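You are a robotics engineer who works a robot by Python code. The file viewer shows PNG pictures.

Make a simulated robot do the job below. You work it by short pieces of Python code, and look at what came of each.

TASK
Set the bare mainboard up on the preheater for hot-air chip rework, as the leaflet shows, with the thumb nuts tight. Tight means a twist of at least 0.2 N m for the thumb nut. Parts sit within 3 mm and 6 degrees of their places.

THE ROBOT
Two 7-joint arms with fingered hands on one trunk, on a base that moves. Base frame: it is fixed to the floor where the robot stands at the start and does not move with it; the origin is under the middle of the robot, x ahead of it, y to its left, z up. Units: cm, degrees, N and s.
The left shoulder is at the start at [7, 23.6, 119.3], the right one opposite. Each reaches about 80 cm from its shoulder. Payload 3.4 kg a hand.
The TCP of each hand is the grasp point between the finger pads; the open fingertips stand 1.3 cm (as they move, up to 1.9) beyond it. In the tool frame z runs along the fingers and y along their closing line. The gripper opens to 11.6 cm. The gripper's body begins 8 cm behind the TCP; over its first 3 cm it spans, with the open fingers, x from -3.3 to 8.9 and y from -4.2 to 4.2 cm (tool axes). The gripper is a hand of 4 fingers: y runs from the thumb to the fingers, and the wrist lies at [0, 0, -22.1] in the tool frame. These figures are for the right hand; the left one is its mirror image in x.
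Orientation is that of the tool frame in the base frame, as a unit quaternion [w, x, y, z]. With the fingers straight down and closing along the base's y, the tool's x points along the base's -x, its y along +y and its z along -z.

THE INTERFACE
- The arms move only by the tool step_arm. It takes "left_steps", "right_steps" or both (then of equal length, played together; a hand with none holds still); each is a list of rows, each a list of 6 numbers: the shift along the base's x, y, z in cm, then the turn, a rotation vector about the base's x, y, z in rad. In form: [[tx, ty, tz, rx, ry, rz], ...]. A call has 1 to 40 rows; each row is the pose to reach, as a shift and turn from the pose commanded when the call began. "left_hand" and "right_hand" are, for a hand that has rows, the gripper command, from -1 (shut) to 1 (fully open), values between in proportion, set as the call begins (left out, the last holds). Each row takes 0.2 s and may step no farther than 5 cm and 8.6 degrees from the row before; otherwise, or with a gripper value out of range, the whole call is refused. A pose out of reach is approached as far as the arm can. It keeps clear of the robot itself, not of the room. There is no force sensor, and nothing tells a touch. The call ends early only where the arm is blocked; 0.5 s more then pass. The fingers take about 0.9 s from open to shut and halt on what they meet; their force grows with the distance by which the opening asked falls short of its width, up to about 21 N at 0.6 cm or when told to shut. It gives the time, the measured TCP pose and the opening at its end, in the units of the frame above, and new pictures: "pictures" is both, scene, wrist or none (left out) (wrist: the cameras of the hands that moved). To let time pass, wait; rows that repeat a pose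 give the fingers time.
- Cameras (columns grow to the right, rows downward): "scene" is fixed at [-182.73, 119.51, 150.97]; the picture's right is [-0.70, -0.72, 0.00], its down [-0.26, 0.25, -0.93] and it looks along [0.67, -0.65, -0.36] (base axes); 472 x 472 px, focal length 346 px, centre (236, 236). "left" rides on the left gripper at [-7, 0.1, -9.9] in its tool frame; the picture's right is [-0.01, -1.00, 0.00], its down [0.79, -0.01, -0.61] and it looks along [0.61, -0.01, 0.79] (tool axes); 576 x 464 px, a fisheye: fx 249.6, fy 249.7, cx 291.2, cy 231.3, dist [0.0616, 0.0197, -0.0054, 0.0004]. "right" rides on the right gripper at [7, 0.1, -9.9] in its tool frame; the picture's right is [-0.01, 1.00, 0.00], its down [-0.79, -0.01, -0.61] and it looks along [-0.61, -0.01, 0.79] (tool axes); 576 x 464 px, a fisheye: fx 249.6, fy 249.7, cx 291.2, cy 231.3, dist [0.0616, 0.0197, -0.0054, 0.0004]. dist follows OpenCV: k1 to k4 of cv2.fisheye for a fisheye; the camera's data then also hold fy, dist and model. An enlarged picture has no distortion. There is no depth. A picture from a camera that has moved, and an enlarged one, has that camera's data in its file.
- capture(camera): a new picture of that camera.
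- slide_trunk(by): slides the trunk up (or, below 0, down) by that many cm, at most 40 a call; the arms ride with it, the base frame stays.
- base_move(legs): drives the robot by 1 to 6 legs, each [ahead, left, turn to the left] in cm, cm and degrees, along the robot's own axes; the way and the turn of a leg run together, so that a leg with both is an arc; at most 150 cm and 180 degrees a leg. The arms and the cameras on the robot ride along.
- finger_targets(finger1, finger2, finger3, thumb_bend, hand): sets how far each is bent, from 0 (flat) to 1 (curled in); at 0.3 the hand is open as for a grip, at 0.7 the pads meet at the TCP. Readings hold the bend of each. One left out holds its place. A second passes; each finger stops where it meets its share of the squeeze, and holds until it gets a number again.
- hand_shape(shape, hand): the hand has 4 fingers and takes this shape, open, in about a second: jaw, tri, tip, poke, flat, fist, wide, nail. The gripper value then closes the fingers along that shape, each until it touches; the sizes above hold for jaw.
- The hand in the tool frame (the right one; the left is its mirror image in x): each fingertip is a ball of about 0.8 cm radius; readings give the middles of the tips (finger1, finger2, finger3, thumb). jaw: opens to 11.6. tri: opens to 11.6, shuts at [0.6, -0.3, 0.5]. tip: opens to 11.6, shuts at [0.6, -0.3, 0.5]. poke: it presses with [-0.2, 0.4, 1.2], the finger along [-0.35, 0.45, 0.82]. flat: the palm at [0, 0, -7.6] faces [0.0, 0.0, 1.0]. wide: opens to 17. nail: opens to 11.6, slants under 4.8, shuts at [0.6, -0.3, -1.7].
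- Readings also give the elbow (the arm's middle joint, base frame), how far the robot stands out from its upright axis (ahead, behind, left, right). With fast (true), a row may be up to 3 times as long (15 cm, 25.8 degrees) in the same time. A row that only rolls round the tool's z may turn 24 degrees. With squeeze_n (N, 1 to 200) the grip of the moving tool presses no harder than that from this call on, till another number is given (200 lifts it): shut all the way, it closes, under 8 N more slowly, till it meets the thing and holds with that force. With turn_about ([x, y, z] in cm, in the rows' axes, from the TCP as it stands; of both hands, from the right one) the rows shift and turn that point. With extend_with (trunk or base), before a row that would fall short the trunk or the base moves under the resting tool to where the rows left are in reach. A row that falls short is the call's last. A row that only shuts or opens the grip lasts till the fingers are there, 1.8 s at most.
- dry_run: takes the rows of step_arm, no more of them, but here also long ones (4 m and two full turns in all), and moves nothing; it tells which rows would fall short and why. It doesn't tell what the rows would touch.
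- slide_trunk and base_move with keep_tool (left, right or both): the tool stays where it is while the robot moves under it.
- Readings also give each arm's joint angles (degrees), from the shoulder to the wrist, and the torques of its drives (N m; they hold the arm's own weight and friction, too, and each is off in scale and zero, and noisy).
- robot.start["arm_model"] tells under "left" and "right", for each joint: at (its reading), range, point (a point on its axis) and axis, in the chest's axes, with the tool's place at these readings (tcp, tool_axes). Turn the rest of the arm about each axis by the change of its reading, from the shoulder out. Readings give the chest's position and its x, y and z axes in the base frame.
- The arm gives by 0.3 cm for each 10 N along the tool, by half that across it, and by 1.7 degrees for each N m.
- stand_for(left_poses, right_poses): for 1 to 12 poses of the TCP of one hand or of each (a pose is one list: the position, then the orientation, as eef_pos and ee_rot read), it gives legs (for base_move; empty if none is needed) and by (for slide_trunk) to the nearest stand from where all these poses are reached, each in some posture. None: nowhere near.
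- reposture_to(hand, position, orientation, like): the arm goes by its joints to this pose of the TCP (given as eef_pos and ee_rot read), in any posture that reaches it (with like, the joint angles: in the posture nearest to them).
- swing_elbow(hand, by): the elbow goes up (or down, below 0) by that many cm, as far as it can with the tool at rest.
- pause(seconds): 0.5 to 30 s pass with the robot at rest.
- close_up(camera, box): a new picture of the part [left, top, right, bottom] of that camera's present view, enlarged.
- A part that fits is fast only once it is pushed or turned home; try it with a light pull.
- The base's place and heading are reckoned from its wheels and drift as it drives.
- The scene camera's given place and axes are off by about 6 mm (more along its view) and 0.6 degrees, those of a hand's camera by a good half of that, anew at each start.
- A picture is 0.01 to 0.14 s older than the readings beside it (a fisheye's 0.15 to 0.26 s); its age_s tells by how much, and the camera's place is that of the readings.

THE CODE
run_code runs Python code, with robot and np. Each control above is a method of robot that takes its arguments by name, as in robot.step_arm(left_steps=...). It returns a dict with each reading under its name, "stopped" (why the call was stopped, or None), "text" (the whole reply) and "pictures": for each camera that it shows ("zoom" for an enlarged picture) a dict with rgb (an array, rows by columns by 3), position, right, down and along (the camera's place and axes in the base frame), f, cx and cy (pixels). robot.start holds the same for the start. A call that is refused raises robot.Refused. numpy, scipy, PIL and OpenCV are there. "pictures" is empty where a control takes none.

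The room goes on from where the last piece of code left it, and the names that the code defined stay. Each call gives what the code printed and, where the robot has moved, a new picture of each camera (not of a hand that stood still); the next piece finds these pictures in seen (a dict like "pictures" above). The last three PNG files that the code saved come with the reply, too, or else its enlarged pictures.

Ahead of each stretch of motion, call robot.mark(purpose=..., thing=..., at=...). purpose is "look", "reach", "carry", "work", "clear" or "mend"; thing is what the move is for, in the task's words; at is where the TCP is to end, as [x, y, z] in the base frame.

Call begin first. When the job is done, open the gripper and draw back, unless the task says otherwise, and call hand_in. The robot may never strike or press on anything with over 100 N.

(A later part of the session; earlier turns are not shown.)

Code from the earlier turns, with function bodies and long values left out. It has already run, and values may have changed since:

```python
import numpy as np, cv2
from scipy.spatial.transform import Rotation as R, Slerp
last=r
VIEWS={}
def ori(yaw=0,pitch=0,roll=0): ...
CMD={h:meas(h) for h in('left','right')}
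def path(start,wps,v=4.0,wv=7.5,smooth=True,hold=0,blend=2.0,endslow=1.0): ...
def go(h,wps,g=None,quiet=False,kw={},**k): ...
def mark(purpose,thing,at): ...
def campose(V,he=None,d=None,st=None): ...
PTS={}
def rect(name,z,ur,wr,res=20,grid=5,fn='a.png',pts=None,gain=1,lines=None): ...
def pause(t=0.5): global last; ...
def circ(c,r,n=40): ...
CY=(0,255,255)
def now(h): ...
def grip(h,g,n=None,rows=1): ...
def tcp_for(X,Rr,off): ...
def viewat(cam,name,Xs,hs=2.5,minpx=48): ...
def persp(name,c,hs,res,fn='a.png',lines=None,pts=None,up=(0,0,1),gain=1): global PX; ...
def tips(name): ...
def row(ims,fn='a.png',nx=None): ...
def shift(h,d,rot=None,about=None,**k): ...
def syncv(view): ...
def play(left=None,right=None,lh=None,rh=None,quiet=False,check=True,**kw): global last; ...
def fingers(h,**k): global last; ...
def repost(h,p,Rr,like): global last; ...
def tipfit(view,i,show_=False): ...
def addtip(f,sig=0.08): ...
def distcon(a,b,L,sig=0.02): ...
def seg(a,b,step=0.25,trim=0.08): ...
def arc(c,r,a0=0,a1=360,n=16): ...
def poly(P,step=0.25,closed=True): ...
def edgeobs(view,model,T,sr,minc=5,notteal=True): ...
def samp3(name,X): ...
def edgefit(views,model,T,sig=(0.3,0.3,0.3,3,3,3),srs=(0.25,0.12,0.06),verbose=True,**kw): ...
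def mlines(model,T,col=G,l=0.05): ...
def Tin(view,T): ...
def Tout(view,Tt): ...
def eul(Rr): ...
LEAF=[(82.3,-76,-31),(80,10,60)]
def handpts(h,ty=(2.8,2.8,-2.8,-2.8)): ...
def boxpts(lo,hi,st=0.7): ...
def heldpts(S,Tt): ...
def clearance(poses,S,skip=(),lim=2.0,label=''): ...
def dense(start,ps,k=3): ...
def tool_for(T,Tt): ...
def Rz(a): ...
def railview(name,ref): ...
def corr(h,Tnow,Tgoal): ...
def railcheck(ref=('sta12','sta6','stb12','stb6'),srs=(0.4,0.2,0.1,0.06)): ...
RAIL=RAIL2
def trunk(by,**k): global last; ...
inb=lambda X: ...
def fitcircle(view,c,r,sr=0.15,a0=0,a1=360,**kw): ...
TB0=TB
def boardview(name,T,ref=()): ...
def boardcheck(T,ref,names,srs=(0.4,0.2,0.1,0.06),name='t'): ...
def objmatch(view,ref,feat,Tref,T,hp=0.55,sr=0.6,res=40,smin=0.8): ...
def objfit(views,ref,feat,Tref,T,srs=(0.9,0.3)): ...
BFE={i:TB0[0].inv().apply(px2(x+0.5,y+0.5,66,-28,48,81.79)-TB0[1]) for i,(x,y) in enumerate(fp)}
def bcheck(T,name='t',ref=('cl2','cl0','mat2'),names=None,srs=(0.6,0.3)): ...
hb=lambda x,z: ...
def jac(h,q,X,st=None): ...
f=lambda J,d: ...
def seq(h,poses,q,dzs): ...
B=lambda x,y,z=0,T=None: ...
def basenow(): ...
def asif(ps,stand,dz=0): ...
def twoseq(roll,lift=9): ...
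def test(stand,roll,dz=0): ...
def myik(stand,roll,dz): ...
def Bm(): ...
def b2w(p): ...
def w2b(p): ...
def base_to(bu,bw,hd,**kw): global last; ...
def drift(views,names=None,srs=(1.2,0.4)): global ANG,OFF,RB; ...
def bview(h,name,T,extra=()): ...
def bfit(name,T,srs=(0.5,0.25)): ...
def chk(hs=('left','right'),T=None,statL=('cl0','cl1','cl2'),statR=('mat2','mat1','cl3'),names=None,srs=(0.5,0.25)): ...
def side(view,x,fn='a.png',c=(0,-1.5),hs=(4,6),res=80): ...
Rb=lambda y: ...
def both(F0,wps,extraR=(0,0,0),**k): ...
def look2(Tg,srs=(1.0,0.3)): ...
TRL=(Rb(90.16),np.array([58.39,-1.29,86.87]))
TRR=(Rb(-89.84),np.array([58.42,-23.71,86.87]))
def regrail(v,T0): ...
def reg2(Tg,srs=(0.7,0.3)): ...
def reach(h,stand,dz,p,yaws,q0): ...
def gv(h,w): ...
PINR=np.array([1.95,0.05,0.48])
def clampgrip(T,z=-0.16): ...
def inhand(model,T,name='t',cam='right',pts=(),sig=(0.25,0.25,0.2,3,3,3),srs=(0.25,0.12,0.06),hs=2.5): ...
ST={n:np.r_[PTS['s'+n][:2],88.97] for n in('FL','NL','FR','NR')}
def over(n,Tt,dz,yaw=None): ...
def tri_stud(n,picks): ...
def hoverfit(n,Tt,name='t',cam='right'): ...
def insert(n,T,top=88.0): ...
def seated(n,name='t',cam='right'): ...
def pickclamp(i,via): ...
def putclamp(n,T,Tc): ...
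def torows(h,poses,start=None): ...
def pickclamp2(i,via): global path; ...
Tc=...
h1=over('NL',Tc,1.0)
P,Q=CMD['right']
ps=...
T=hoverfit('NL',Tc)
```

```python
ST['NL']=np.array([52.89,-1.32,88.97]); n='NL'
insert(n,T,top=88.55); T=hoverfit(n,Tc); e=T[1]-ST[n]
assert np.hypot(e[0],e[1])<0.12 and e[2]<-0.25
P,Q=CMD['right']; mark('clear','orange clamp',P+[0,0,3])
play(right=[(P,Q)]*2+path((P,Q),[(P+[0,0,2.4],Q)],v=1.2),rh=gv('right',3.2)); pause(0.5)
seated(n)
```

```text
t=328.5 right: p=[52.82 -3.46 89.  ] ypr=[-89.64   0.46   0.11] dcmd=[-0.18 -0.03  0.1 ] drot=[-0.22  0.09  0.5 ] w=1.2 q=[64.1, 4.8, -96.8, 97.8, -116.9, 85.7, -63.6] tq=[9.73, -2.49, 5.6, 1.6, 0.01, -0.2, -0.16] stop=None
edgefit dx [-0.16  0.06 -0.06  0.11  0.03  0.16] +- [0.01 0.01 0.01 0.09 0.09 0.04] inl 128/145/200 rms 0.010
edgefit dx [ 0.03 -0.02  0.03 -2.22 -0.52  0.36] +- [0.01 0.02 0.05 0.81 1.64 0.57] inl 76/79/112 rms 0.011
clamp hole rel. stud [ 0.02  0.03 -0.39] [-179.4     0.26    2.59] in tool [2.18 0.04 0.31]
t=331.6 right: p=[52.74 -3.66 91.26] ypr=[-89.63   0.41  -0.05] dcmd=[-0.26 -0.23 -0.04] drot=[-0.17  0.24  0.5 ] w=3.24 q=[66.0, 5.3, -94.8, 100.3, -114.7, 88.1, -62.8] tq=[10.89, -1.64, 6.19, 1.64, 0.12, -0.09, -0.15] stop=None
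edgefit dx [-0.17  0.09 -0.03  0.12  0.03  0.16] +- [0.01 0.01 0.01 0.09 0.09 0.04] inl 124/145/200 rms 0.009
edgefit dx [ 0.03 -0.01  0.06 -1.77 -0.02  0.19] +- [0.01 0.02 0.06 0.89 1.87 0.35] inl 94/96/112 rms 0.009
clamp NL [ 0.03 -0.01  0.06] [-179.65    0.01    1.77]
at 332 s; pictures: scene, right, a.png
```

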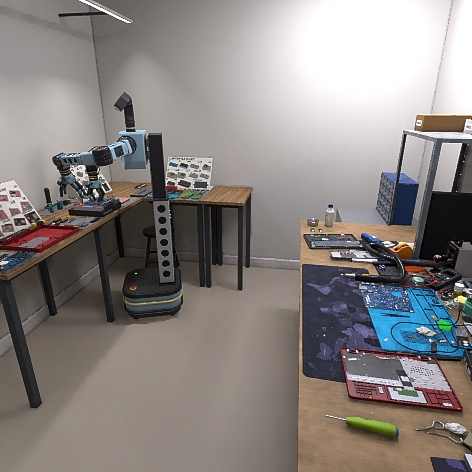

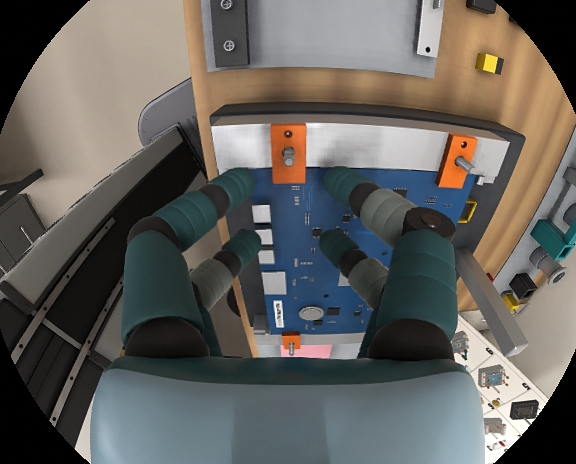

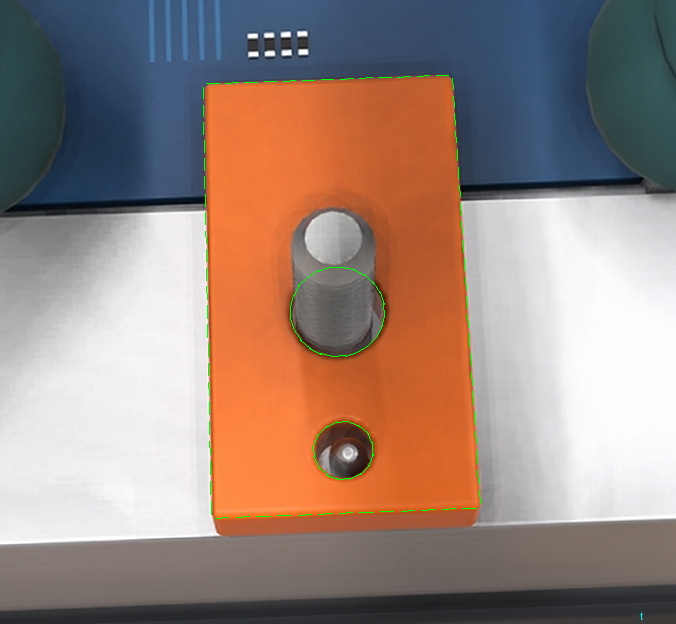

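```python
ims=[persp(v,[71.5,-45.2,81.2],(1.9,2.1),95,fn=None,gain=1.3) for v in ['R14','R13','L12','R20','L13','R22']]
row(ims,'a.png',nx=3)
print(list(VIEWS)); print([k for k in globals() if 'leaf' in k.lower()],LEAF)
```

```text
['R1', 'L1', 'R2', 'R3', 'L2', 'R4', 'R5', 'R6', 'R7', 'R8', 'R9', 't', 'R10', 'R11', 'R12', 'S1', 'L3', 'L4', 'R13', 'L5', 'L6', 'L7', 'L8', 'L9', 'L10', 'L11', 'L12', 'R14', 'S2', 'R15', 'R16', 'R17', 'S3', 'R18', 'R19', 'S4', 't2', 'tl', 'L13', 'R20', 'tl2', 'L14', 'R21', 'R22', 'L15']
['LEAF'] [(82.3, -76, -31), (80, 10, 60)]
at 332 s; pictures: a.png
```

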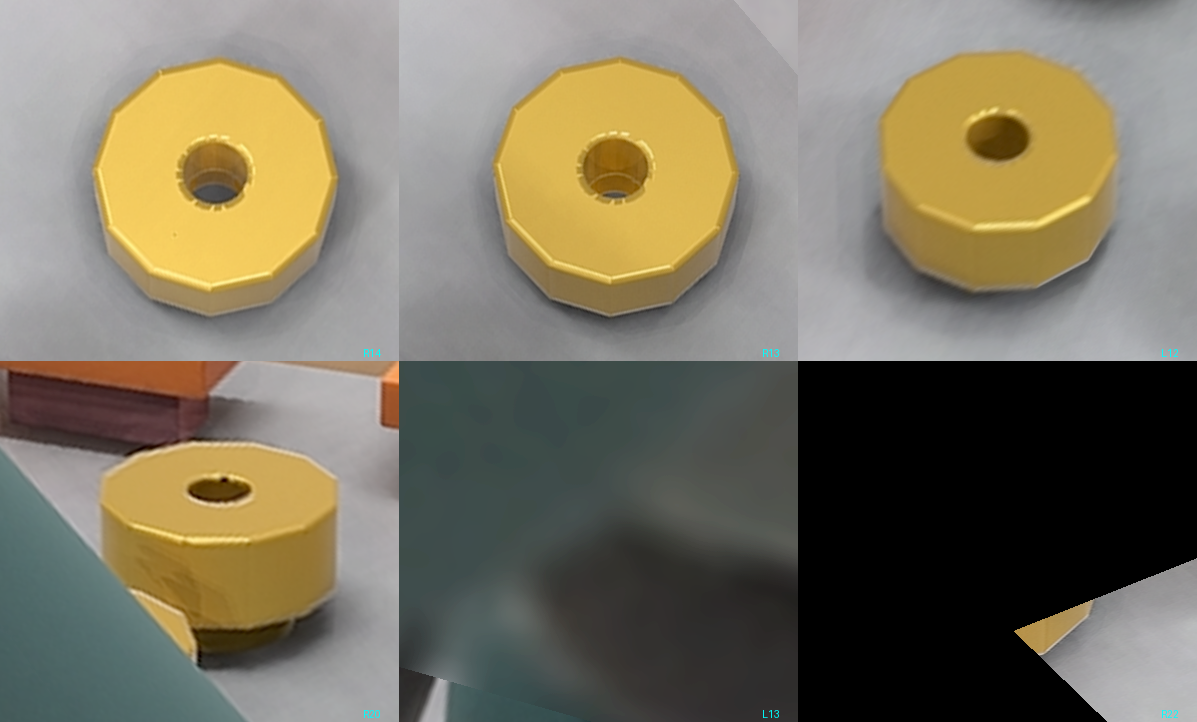

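```python
def ngon(r,n=12,z=0,a0=0): return [[r*np.cos(a),r*np.sin(a),z] for a in np.radians(a0+np.arange(n)*360/n)]
NUT=poly(ngon(1.25),0.12)+arc([0,0,0],0.345,n=24)
def nutfit(views,c,sig=(0.3,0.3,0.05,0.1,0.1,8),srs=(0.2,0.1,0.05),Rn=None,verbose=True):
    best=None
    for a in (0,10,20):
        T=edgefit(views,NUT,((Rn or R.identity())*Rb(a),np.array(c,float)),sig=sig,srs=srs,verbose=False)
        P=T[0].apply([m[0] for m in NUT])+T[1]; sc=0
        for v in ([views] if isinstance(views,str) else views):
            ok,o_,N,Y=edgeobs(v,NUT,T,0.05); sc+=(ok&(np.abs(((P-o_)*N).sum(1))<0.012)).sum()
        if best is None or sc>best[0]: best=(sc,T)
    if verbose: print('nut',best[1][1],eul(best[1][0]),'score',best[0])
    return best[1]
T=nutfit(['R14','R13','L12'],[71.4,-45.3,81.8],sig=(0.3,0.3,0.2,0.1,0.1,8))
row([persp(v,T[1],(1.7,1.7),115,fn=None,lines=mlines(NUT,T)) for v in['R14','L12','R20']],'b.png')
syncv('t'); Ra=ori(155); g=tcp_for([67.5,-45.2,84.6],Ra,PINR); mark('reach','thumb nut',g-[0,0,3.1])
ps=path(CMD['right'],[(np.array([56,-12,92.3]),ori(245)),(np.array([61,-30,91.5]),ori(195)),(g,Ra)],v=3.5,wv=8.2,blend=2,endslow=1.5)
clearance(ps,handpts('right',(2.5,2.5,-2.5,-2.5)),label='R',lim=2)
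play(right=ps,rh=gv('right',3.4)); pause(0.5)
viewat('right','R23',[[67.5,-45.2,81.8],[67.3,-50,81.8],[71.4,-45.3,81.8],[71.4,-50,81.8],PTS['mat1'],[68.2,-40.3,81],[69.4,-33,81.2],[76,-45,81]],hs=2.4)
TN={k:nutfit('R23',c+[T[1][2]],srs=(0.35,0.15,0.05)) for k,c in dict(A=[67.5,-45.2],B=[67.3,-50],C=[71.4,-45.3],D=[71.4,-50]).items()}
rect('R23',T[1][2],(64,74),(-53,-38),70,grid=1,lines=sum([mlines(NUT,t) for t in TN.values()],[]))
```

```text
nut [ 71.55 -45.37  81.69] [21.25  0.01 -0.01] score 119
sync right [52.99 -3.5  91.28] [-89.79   0.52  -0.08] d [-0.01 -0.08 -0.02] [-0.28  0.27  0.35]
R clearances (cm,row): {'sNL': (1.79, 0), 'sFR': (1.94, 7)}
t=336.6 right: p=[ 65.65 -44.5   85.16] ypr=[155.14  -0.29   0.6 ] dcmd=[-0.1  -0.17  0.08] drot=[-0.67 -0.01  0.14] w=3.41 q=[46.4, 89.5, -89.1, 125.5, -118.9, 57.3, 0.8] tq=[5.25, 6.06, 4.72, 0.88, 0.03, -0.03, -0.02] stop=None
nut [ 67.7  -45.16  81.71] [16.41 -0.    0.  ] score 49
nut [ 67.44 -50.22  81.66] [ 2.53  0.   -0.  ] score 37
nut [ 71.48 -45.3   81.65] [ 4.46  0.   -0.  ] score 39
nut [ 71.47 -50.03  81.66] [24.7 -0.   0. ] score 18
at 337 s; pictures: scene, right, b.png, a.png
```

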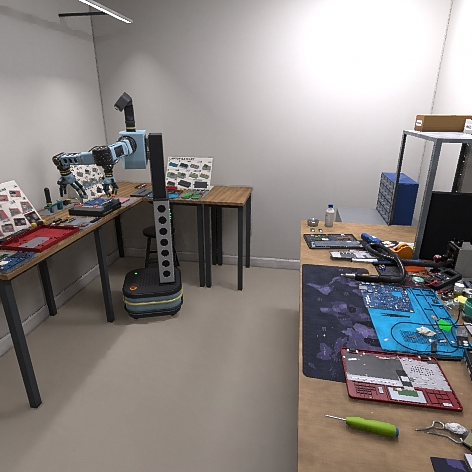

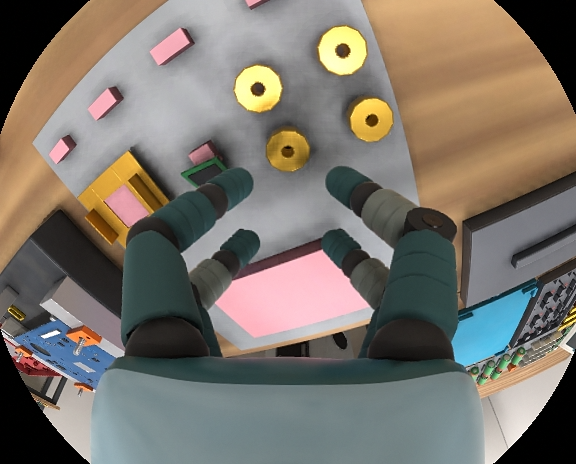

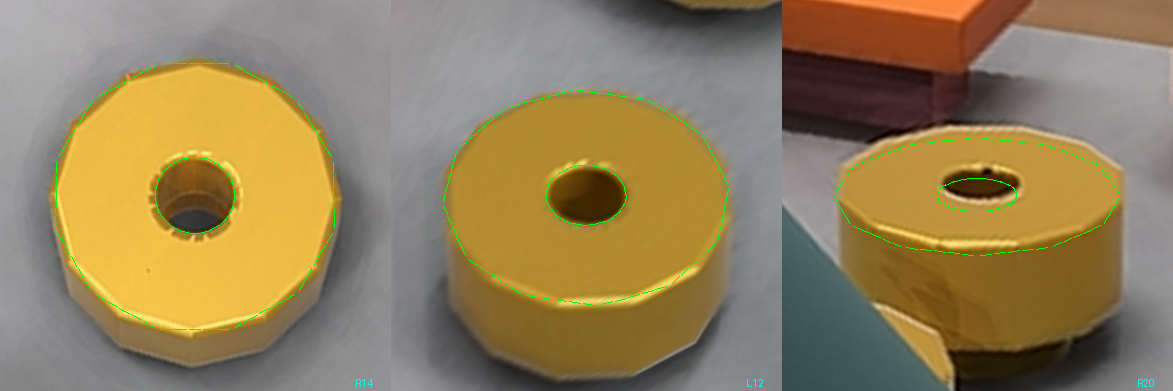

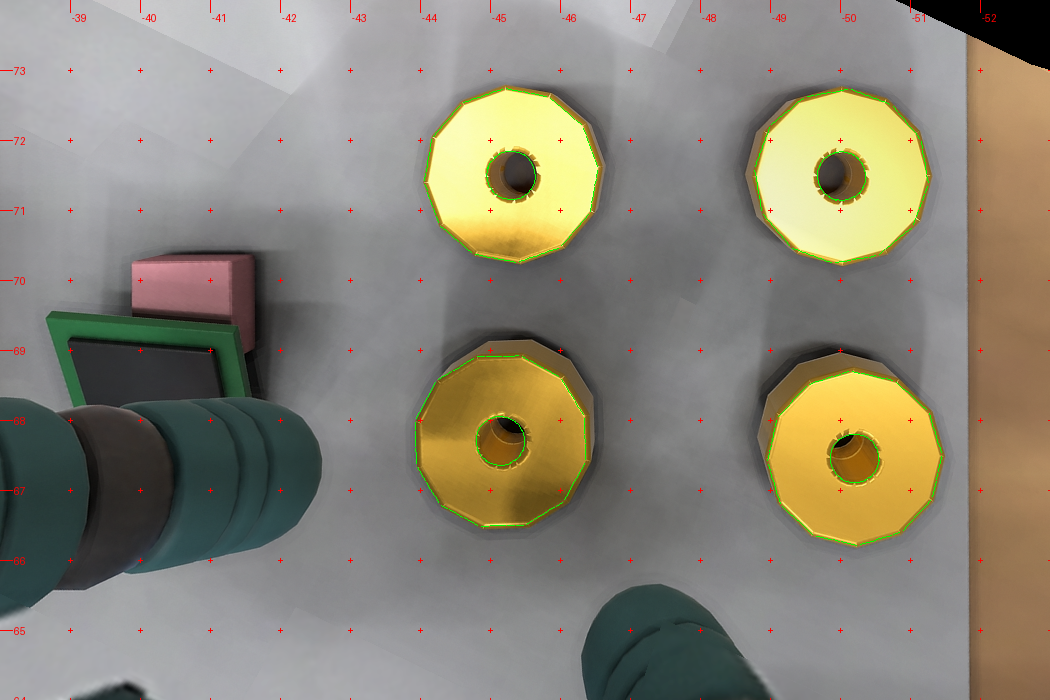

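```python
NUT=poly(ngon(1.265),0.12)+arc([0,0,0],0.345,n=24)
def flatyaw(T,y):
    a=eul(T[0])[0]+15; return y+((a-y+15)%30-15)
def picknut(T,y,via=(),n=8):
    y=flatyaw(T,y); Rg=ori(y); c=np.r_[T[1][:2],81.70]; g=tcp_for(c-[0,0,0.33],Rg,PINR)
    ps=path(CMD['right'],list(via)+[(g+[0,0,2.2],Rg),(g,Rg)],v=3.2 if via else 1.0,wv=8.2,blend=1.2,endslow=2)
    play(right=ps); pause(0.5)
    viewat('right','t',[c],hs=2.6); T=edgefit('t',NUT,(T[0],c),sig=(0.25,0.25,0.1,0.1,0.1,2),srs=(0.2,0.1,0.05))
    tp=tips('t')-T[1]; m=(tp[0]+tp[3])/2; print('pinch centre rel. nut',m); persp('t',T[1],(2.2,3.2),110,fn='b.png',lines=mlines(NUT,T))
    e=np.array([0,0,-0.3])-m; assert np.abs(e).max()<0.5
    Tt=Tin('t',T)
    if abs(e[2])>0.12 or np.linalg.norm(e[:2])>0.12:
        go('right',[shift('right',e)],v=0.5,quiet=True); Tt=(Tt[0],Tt[1]-CMD['right'][1].inv().apply(e))
    grip('right',-1,n); assert abs(last['right_fingertips'][0][1]-last['right_fingertips'][3][1])>3.2
    return Tt
syncv('R23')
Tn=picknut(TN['A'],155)
P,Q=CMD['right']; mark('carry','thumb nut',ST['FR']+[0,0,1.5])
go('right',[(P+[0,0,2.5],Q)],v=1.2,quiet=True); pause(0.5)
viewat('right','t',[Tout(CMD['right'],Tn)[1]],hs=2.6); T=edgefit('t',NUT,Tout('t',Tn),sig=(0.25,0.25,0.1,3,3,3),srs=(0.2,0.1,0.05)); Tn=Tin('t',T); print(Tn[1],eul(T[0]))
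persp('t',T[1],(2.2,3.2),130,lines=mlines(NUT,T))
```

```text
sync right [ 65.55 -44.27  85.29] [154.95  -0.21   0.61] d [-0.2   0.06  0.21] [-0.64  0.07 -0.05]
t=338.8 right: p=[ 66.07 -44.21  81.78] ypr=[151.35   0.11  -0.12] dcmd=[ 0.06 -0.03 -0.07] drot=[ 0.16  0.04 -0.06] w=3.41 q=[43.7, 84.6, -90.6, 119.1, -121.2, 52.8, 4.9] tq=[4.97, 5.73, 4.21, 1.47, 0.01, -0.2, -0.15] stop=None
edgefit dx [ 0.   -0.04 -0.29 -0.01 -0.01  0.38] +- [0.02 0.01 0.04 0.1  0.1  1.28] inl 69/84/84 rms 0.008
pinch centre rel. nut [ 0.05  0.17 -0.19]
grip 1.74 [[1.9, 1.87, 0.47], [-1.87, 1.27, 0.38], [-1.94, -1.01, 0.51], [1.93, -2.05, 0.55]] [0.63, 0.67, 0.68, 0.62] None
edgefit dx [0.   0.07 0.06 2.95 1.44 1.61] +- [0.03 0.02 0.07 1.24 1.27 1.53] inl 65/72/84 rms 0.012
[ 1.86 -0.06  0.12] [18.3   0.53  3.21]
at 343 s; pictures: scene, right, b.png, a.png
```

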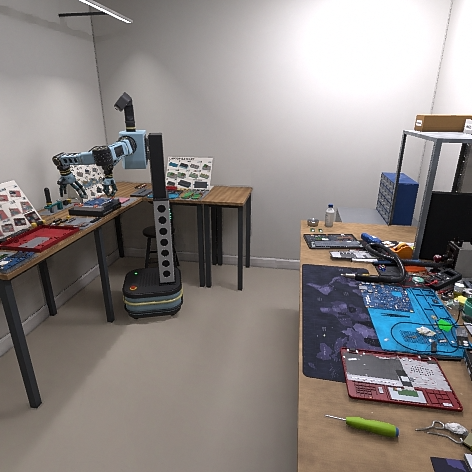

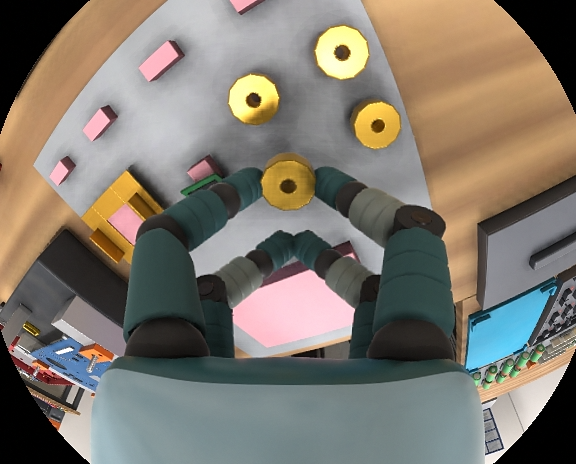

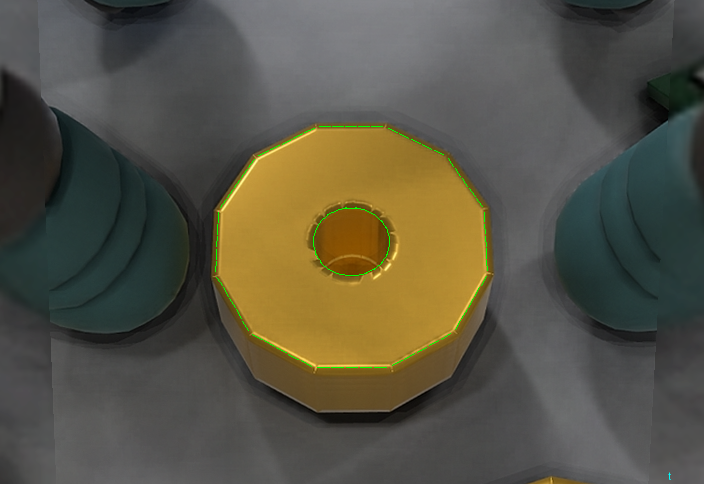

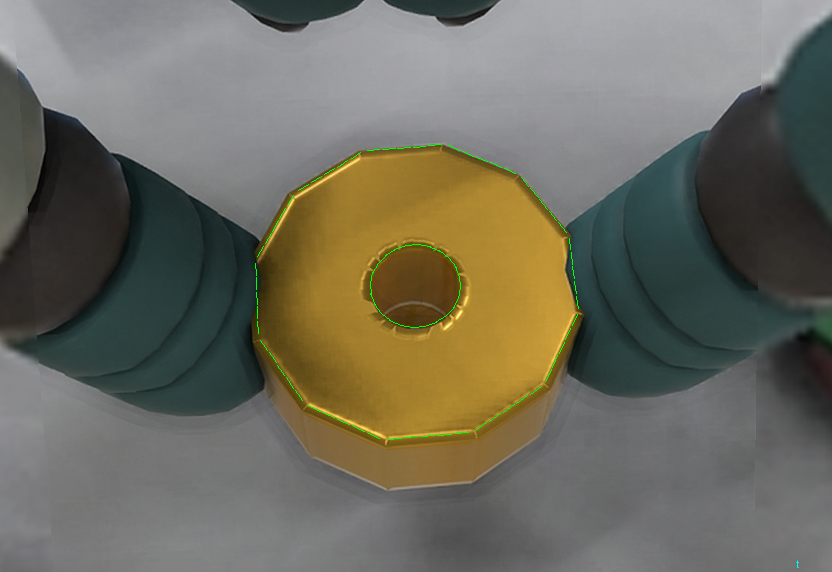

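```python
def nutmodel(view,T,ri=1.225,ro=1.275,h=0.97,rb=0.34):
    o_,C=campose(VIEWS[view]); oc=T[0].inv().apply(o_-T[1]); m=[]
    for top in (True,False):
        V=np.array(ngon(ri if top else ro,z=0 if top else -h))
        for i in range(12):
            a,b=V[i],V[(i+1)%12]; c=(a+b)/2; nn=np.r_[c[:2],0]/np.linalg.norm(c[:2]); f=nn@(oc-c)/np.linalg.norm(oc-c)
            if top or f>0.12: m+=seg(a,b,0.1)
    return m+arc([0,0,0],rb,n=24)
def prof(view,T,a,b,n):
    pass
ims=[]
for v,k in(('R23','A'),('R23','B')):
    T0=(TN[k][0],np.r_[TN[k][1][:2],81.70]); m=nutmodel(v,T0); T=edgefit(v,m,T0,sig=(0.2,0.2,0.01,0.05,0.05,3),srs=(0.06,0.04))
    ims.append(persp(v,T[1]-[0,0,0.2],(1.7,1.55),200,fn=None,lines=mlines(m,T,l=0.02)))
row(ims)
```

```text
edgefit dx [ 0.01 -0.03  0.   -0.   -0.    0.69] +- [0.01 0.01 0.01 0.05 0.05 1.35] inl 87/99/99 rms 0.010
edgefit dx [ 0.03  0.02  0.    0.   -0.   -1.45] +- [0.01 0.01 0.01 0.05 0.05 1.25] inl 96/104/104 rms 0.010
at 343 s; pictures: a.png
```

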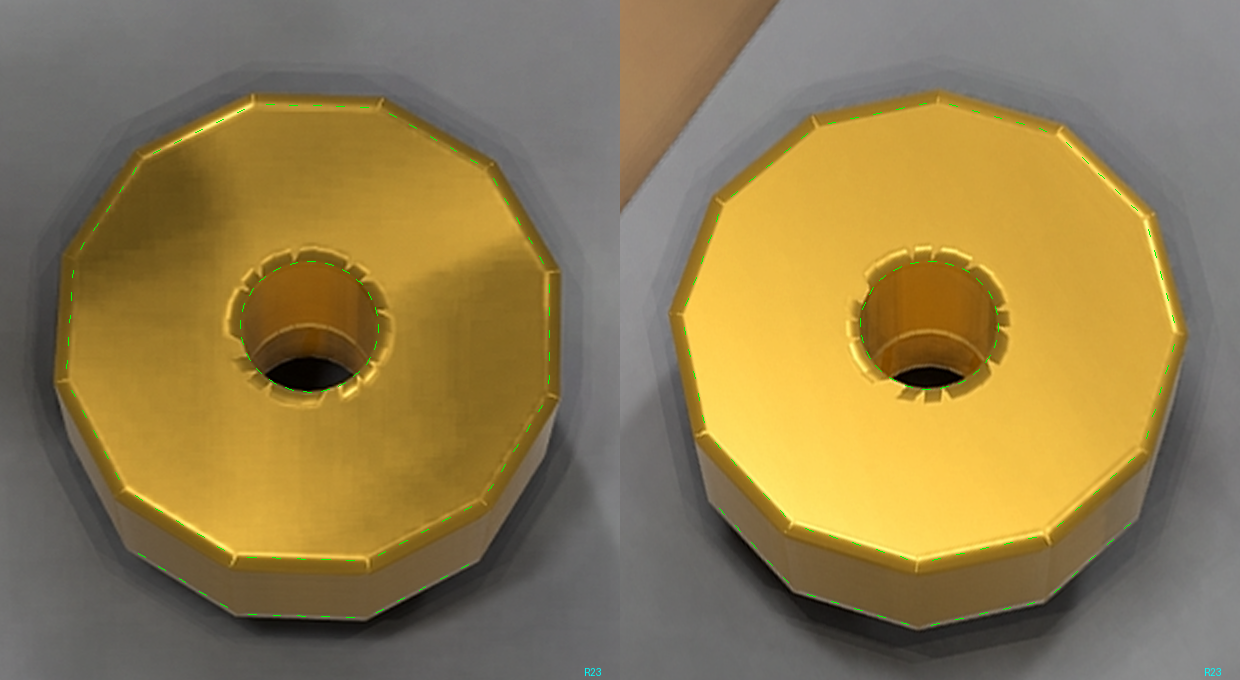

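```python
def nutmodel(view,T,ro=1.28,h=0.99,rb=0.34):
    o_,C=campose(VIEWS[view]); oc=T[0].inv().apply(o_-T[1]); m=[]; V=np.array(ngon(ro))
    for i in range(12):
        a,b=V[i],V[(i+1)%12]; c=(a+b)/2; nn=c/np.linalg.norm(c); f=nn@(oc-c)/np.linalg.norm(oc-c)
        z=np.array([0,0,-h if f>0 else -0.03]); m+=seg(a+z,b+z,0.08)
    return m+arc([0,0,-0.02],rb,n=24)
def nutfit2(view,T,sig=(0.2,0.2,0.15,2,2,3),srs=(0.12,0.06,0.035),verbose=True):
    for i,sr in enumerate(srs):
        m=nutmodel(view,T) ; T1=edgefit(view,m,T if i==0 else T,sig=sig,srs=(sr,),verbose=verbose and i==len(srs)-1); T=T1
    return T,m
ims=[]
for k in 'ABCD':
    T,m=nutfit2('R23',(TN[k][0],np.r_[TN[k][1][:2],81.70]),sig=(0.2,0.2,0.3,3,3,3)); print(k,T[1],eul(T[0]))
    if k=='A': ims.append(persp('R23',T[1]-[0,0,0.2],(1.7,1.55),200,fn=None,lines=mlines(m,T,l=0.02)))
Tg=Tout('t',Tn); T,m=nutfit2('t',(Rb(eul(Tg[0])[0]),Tg[1]+[0.1,0,0.2]),sig=(0.2,0.2,0.3,3,3,3)); print(T[1],eul(T[0]),Tin('t',T)[1])
ims.append(persp('t',T[1]-[0,0,0.2],(1.7,1.55),200,fn=None,lines=mlines(m,T,l=0.02))); row(ims)
```

```text
edgefit dx [ 0.   -0.    0.02  0.07  0.15 -0.05] +- [0.02 0.01 0.04 0.82 1.02 1.15] inl 104/108/108 rms 0.012
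A [ 67.72 -45.2   81.79] [17.09 -0.45 -0.42]
edgefit dx [-0.    0.    0.   -0.02 -0.14  0.01] +- [0.02 0.01 0.04 0.85 0.93 1.19] inl 99/108/108 rms 0.009
B [ 67.5  -50.2   81.81] [ 0.74 -0.53  0.24]
edgefit dx [ 0.    0.   -0.02  0.8   0.12  0.18] +- [0.01 0.01 0.05 1.14 2.44 1.19] inl 105/108/108 rms 0.014
C [ 71.48 -45.24  81.  ] [5.03 0.01 3.63]
edgefit dx [ 0.01 -0.   -0.01  0.27  0.78  0.42] +- [0.01 0.02 0.06 1.13 1.07 1.32] inl 108/108/108 rms 0.014
D [ 71.46 -50.11  81.28] [29.93 -2.86  2.11]
edgefit dx [-0.   -0.    0.01  0.04 -0.43  0.06] +- [0.02 0.01 0.04 1.05 1.02 1.48] inl 78/91/108 rms 0.011
[ 67.75 -45.19  84.19] [19.35  1.19  0.71] [ 2.02 -0.05 -0.16]
at 343 s; pictures: a.png
```

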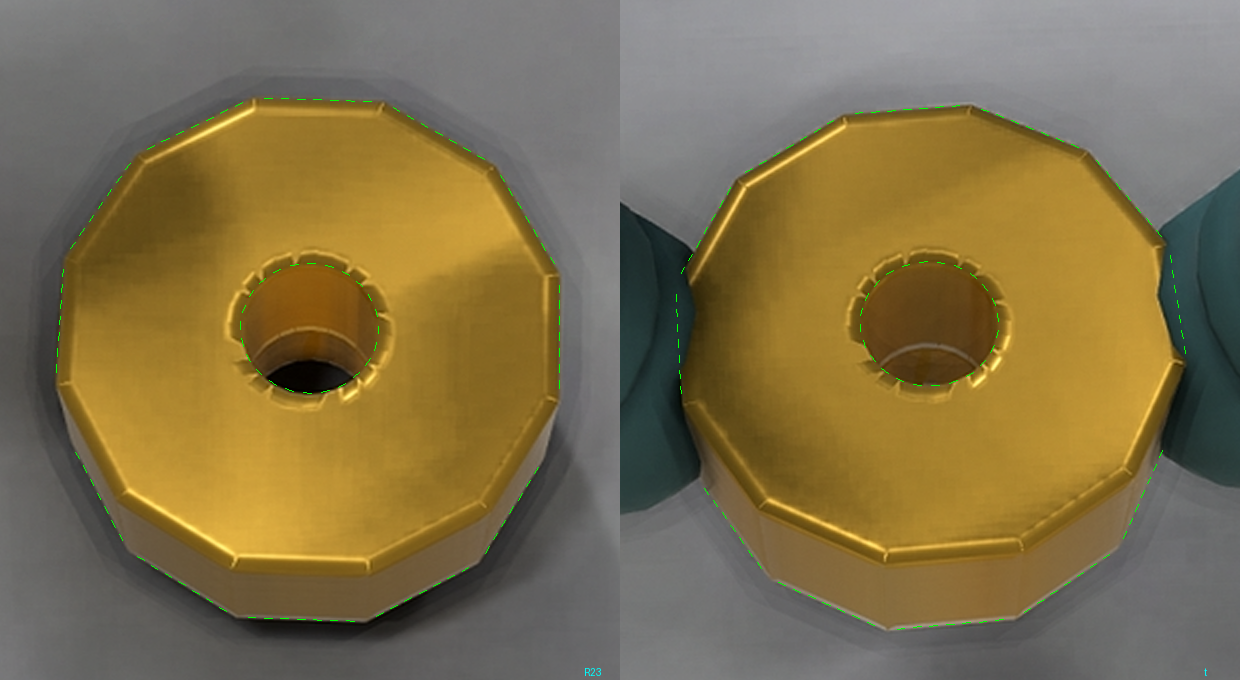

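```python
Tn=Tin('t',(Rb(eul(T[0])[0]),T[1])); syncv('t')
def nutpose(n,top,yaw,Tt):
    Rr=ori(yaw); return (np.r_[ST[n][:2],top]-Rr.apply(Tt[1]),Rr)
h1=nutpose('FR',90.85,335,Tn); P,Q=CMD['right']
ps=path(CMD['right'],[(np.array([66,-40,89]),ori(185)),(np.array([65.5,-32,92.3]),ori(250)),(h1[0]+[0,0,1.4],ori(320)),h1],v=2.5,wv=8.2,blend=1.2,endslow=1.5)
print(len(ps)); clearance(ps,handpts('right',(2,0.8,-0.8,-2)),label='R',lim=2)
play(right=ps); pause(0.5)
def nuthover(n,Tt,name='t',cam='right',fn='a.png',sig=(0.1,0.1,0.1,1.5,1.5,3)):
    TR_=TRR if n[1]=='R' else TRL; other={'FR':'NR','NR':'FR','FL':'NL','NL':'FL'}[n]
    Tg=Tout(now(cam),Tt); u,w=ST[n][:2]
    viewat(cam,name,[Tg[1],ST[other],[u,w,87.5],[58.4,w,87],[68,w,87],[49,w,87]],hs=2.6)
    d,Tr=regrail(name,TR_); VIEWS[name]['d']=np.r_[-d,0,0,0]
    T,m=nutfit2(name,Tout(name,Tt),sig=sig); b=T[1]+T[0].apply([0,0,-1.5])
    print('nut top',T[1]-ST[n],'bottom',b-ST[n],eul(T[0]),'in tool',Tin(name,T)[1])
    Tc=(Rb(0.16 if n[1]=='R' else 180.16),np.r_[ST[n][:2],87.42])
    im=persp(name,T[1]-[0,0,1],(2.6,3.0),130,fn=fn,lines=mlines(m,T,l=0.02)+mlines(RAIL,TR_,col=CY)+[(circ(np.r_[ST[n][:2],87.42],0.3),CY)])
    return T
T=nuthover('FR',Tn)
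```

```text
sync right [ 65.95 -44.26  84.04] [151.24   0.04  -0.18] d [-0.01  0.09 -0.2 ] [ 0.18 -0.05 -0.17]
25
R clearances (cm,row): {'sFR': (1.11, 24), 'railR': (1.99, 24)}
t=349.1 right: p=[ 65.76 -24.67  90.94] ypr=[-24.98   0.1   -0.12] dcmd=[-0.05 -0.25  0.25] drot=[-0.16 -0.04  0.02] w=1.65 q=[66.0, 54.9, -92.4, 123.0, -113.9, 79.4, -153.3] tq=[9.9, 2.12, 5.48, 1.87, 0.2, 0.0, -0.15] stop=None
edgefit dx [ 0.2  -0.08 -0.1  -0.    0.01 -0.04] +- [0.03 0.02 0.06 0.1  0.1  0.08] inl 45/60/200 rms 0.007
edgefit dx [-0.    0.   -0.   -0.05 -0.14  0.04] +- [0.02 0.01 0.03 0.84 0.8  1.3 ] inl 92/92/108 rms 0.008
nut top [-0.16 -0.07  2.14] bottom [-0.12 -0.06  0.64] [-156.05    1.49    0.61] in tool [ 2.03 -0.06 -0.15]
at 350 s; pictures: scene, right, a.png
```

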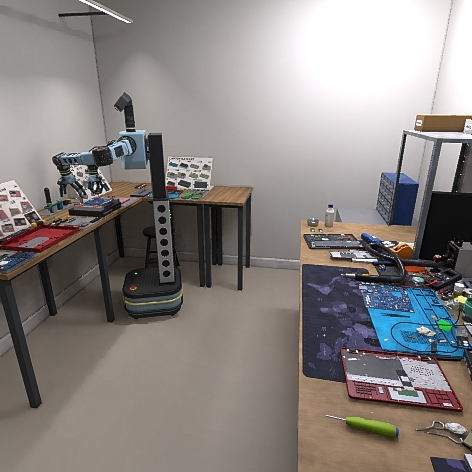

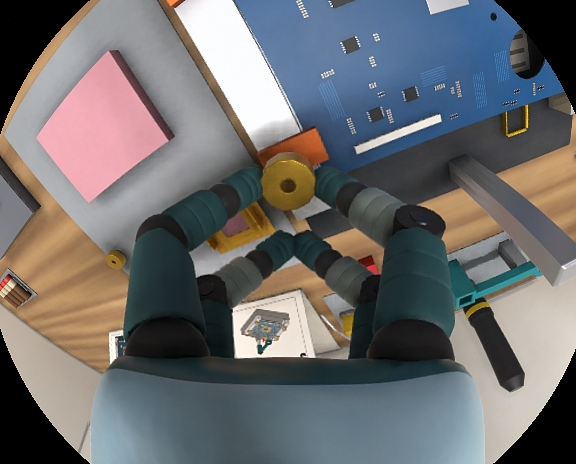

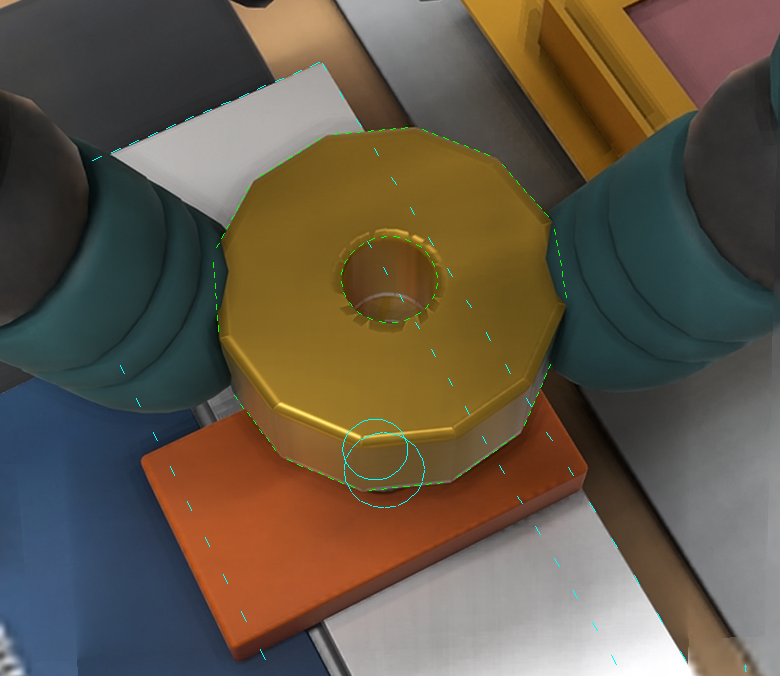

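```python
TBS=(Rb(0.22),np.array([58.40,-12.47,86.98]))
d0=VIEWS['t']['d'].copy()
bview('right','t2',TBS,[[63,-17,87],[64,-20,87],[60,-19,87]]); VIEWS['t2']['d']=d0; Tb=objfit(['t2'],'R14',BFE,TB0,TBS,srs=(0.4,0.25)); print(Tb[1]-TBS[1],eul(Tb[0]))
viewat('left','tl',[ST['FR']+[0,0,0.5],ST['NR'],ST['FL']],hs=2,minpx=30)
row([persp('tl',ST['FR']+[0,0,0.5],(2.5,3),130,fn=None,gain=1.3)])
```

```text
objfit 15/15 rms 0.007
[-0.19  0.04  0.14] [ 0.74 -0.29 -0.27]
at 350 s; pictures: a.png
```

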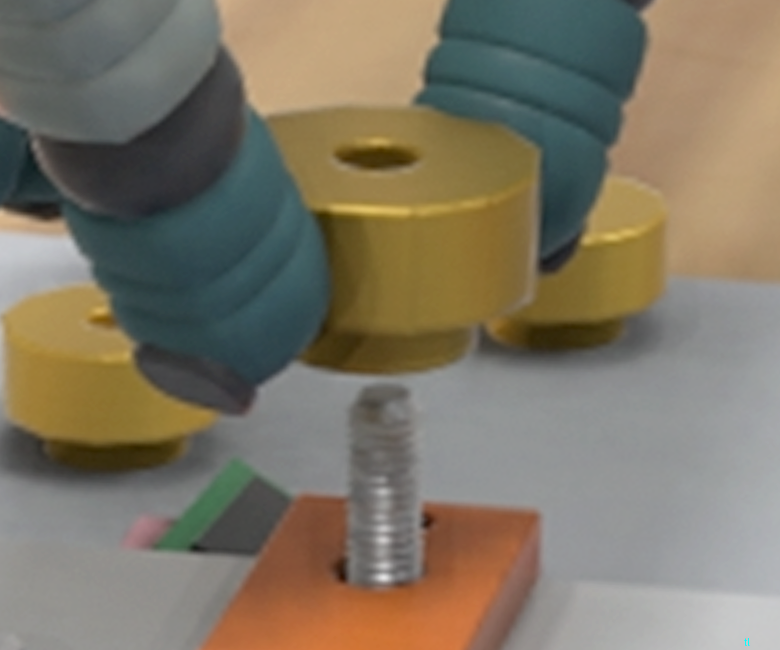

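```python
a=shift('right',[-0.08,0.08,-0.2]); b=(a[0]-[0,0,0.7],a[1])
play(right=path(CMD['right'],[a],v=0.2)+path(a,[b],v=0.2)); pause(0.5)
def sidev(n,z=0.0,cam='left',name='tl',fn='a.png',res=130):
    viewat(cam,name,[ST[n]+[0,0,z]],hs=2,minpx=30)
    return persp(name,ST[n]+[0,0,z],(2.2,2.6),res,fn=fn,gain=1.3,pts=[ST[n]+[0,0,k] for k in(1.5,1,0.5,0,-0.5,-1,-1.55)])
viewat('right','t',[Tout(CMD['right'],Tn)[1]],hs=2.6); T,m=nutfit2('t',Tout('t',Tn),sig=(0.1,0.1,0.2,2,2,3)); print(Tin('t',T)[1],eul(T[0]))
row([sidev('FR',fn=None),persp('t',T[1],(2.2,2.2),130,fn=None)])
```

```text
t=351.7 right: p=[ 65.74 -24.45  89.88] ypr=[-24.98   0.1   -0.12] dcmd=[ 0.01 -0.1   0.09] drot=[-0.16 -0.04  0.02] w=1.65 q=[65.1, 54.3, -93.0, 122.1, -115.1, 78.5, -153.2] tq=[8.84, 2.2, 5.34, 1.49, 0.05, -0.2, -0.14] stop=None
edgefit dx [ 0.   -0.   -0.   -0.01 -0.01  0.  ] +- [0.02 0.01 0.03 0.94 0.88 1.3 ] inl 91/93/108 rms 0.009
[ 2.01 -0.06 -0.16] [-156.43    0.09   -0.53]
at 352 s; pictures: scene, right, a.png
```

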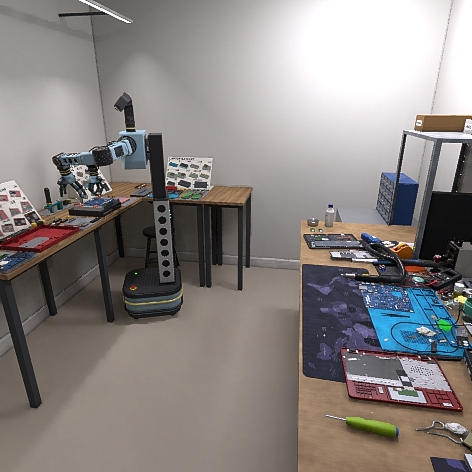

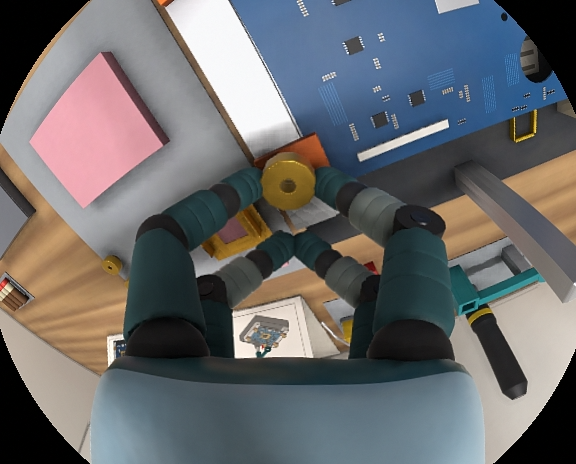

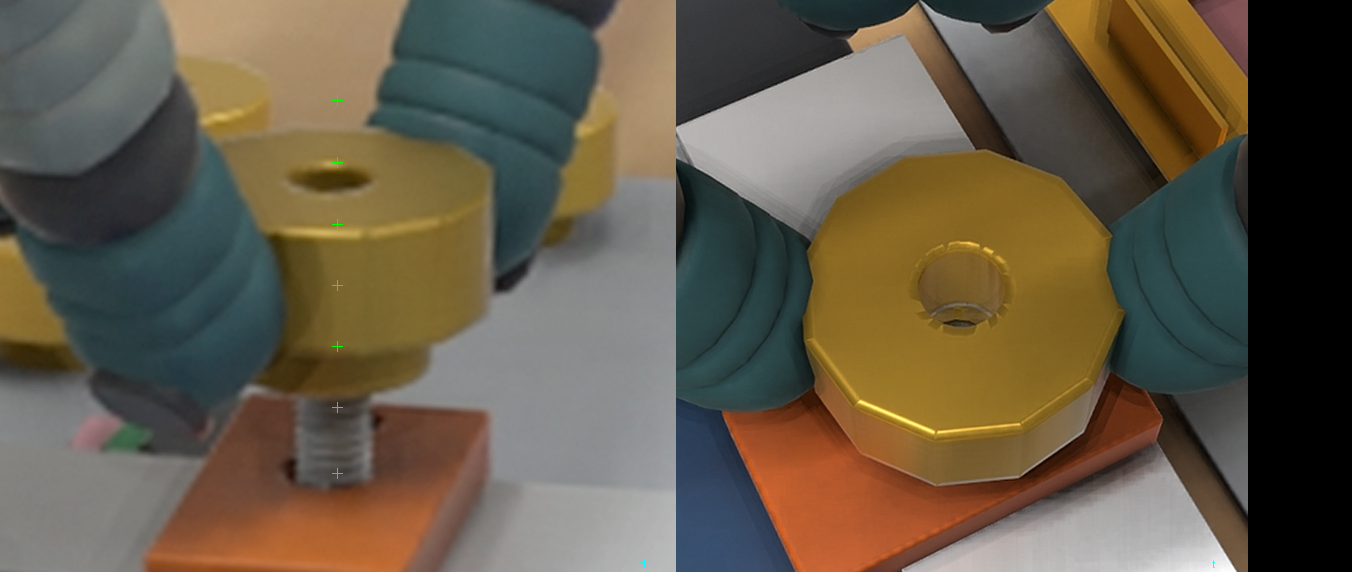

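```python
def nutz(n,cam='left',name='tl'):
    pass
go('right',[shift('right',[0,0,-0.35])],v=0.15); pause(0.5)
viewat('right','t',[Tout(CMD['right'],Tn)[1]],hs=2.6); T,m=nutfit2('t',Tout('t',Tn),sig=(0.1,0.1,0.2,2,2,3)); print(Tin('t',T)[1],eul(T[0]),T[1]-ST['FR'])
row([sidev('FR',fn=None),persp('t',T[1],(2.2,2.2),130,fn=None)])
```

```text
t=353.3 right: p=[ 65.75 -24.59  89.61] ypr=[-24.98   0.1   -0.12] dcmd=[ 0.02 -0.24  0.17] drot=[-0.16 -0.04  0.02] w=1.65 q=[64.7, 54.2, -93.3, 121.7, -115.5, 78.1, -153.3] tq=[9.11, 2.37, 5.36, 1.9, -0.05, -0.04, -0.16] stop=None
edgefit dx [ 0.    0.    0.   -0.05  0.02  0.01] +- [0.02 0.01 0.03 0.88 0.83 1.28] inl 93/93/108 rms 0.007
[ 2.02 -0.05 -0.16] [-156.39    0.23   -0.4 ] [-0.13 -0.04  0.73]
at 354 s; pictures: scene, right, a.png
```

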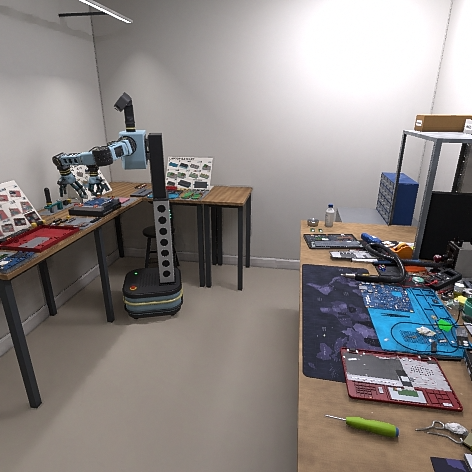

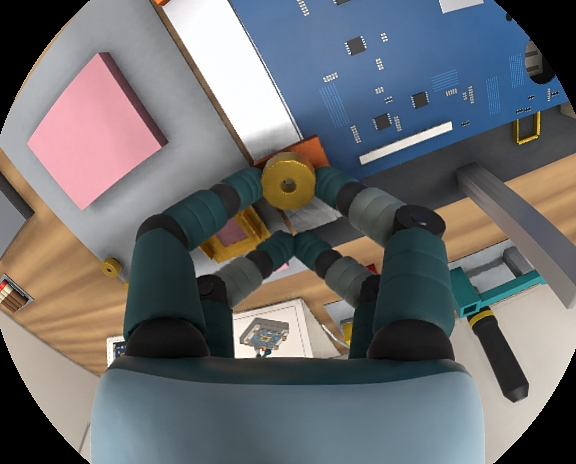

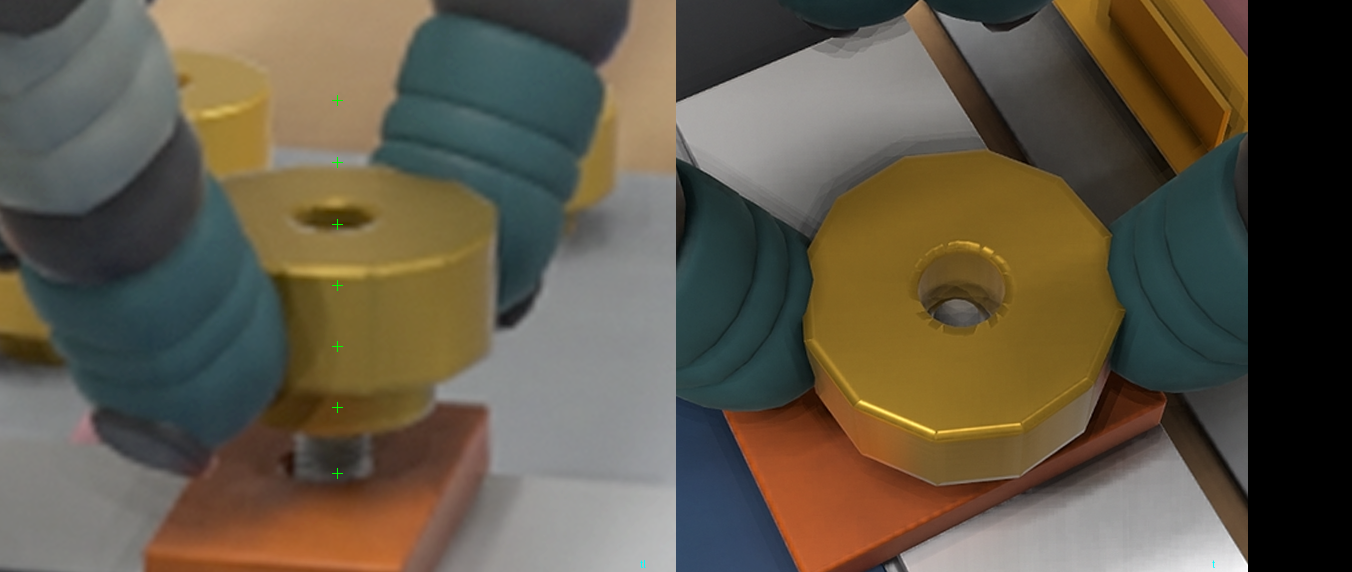

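```python
go('right',[shift('right',[0,0,-0.38])],v=0.15); pause(0.5)
viewat('right','t',[Tout(CMD['right'],Tn)[1]],hs=2.6); T,m=nutfit2('t',Tout('t',Tn),sig=(0.1,0.1,0.2,2,2,3)); print(Tin('t',T)[1],eul(T[0]),T[1]-ST['FR'])
row([sidev('FR',fn=None),persp('t',T[1],(2.2,2.2),130,fn=None)])
```

```text
t=355.0 right: p=[ 65.66 -24.63  89.28] ypr=[-25.09  -0.01  -0.11] dcmd=[-0.07 -0.29  0.22] drot=[-0.1   0.06 -0.09] w=1.65 q=[64.5, 54.0, -93.4, 121.3, -115.7, 77.7, -153.4] tq=[9.06, 2.21, 4.69, 0.46, -0.25, 0.06, -0.13] stop=None
edgefit dx [-0.    0.   -0.   -0.02 -0.03  0.03] +- [0.02 0.01 0.03 0.89 0.85 1.29] inl 93/93/108 rms 0.007
[ 2.05 -0.04 -0.21] [-156.44    0.12   -0.35] [-0.12  0.02  0.43]
at 355 s; pictures: scene, a.png
```

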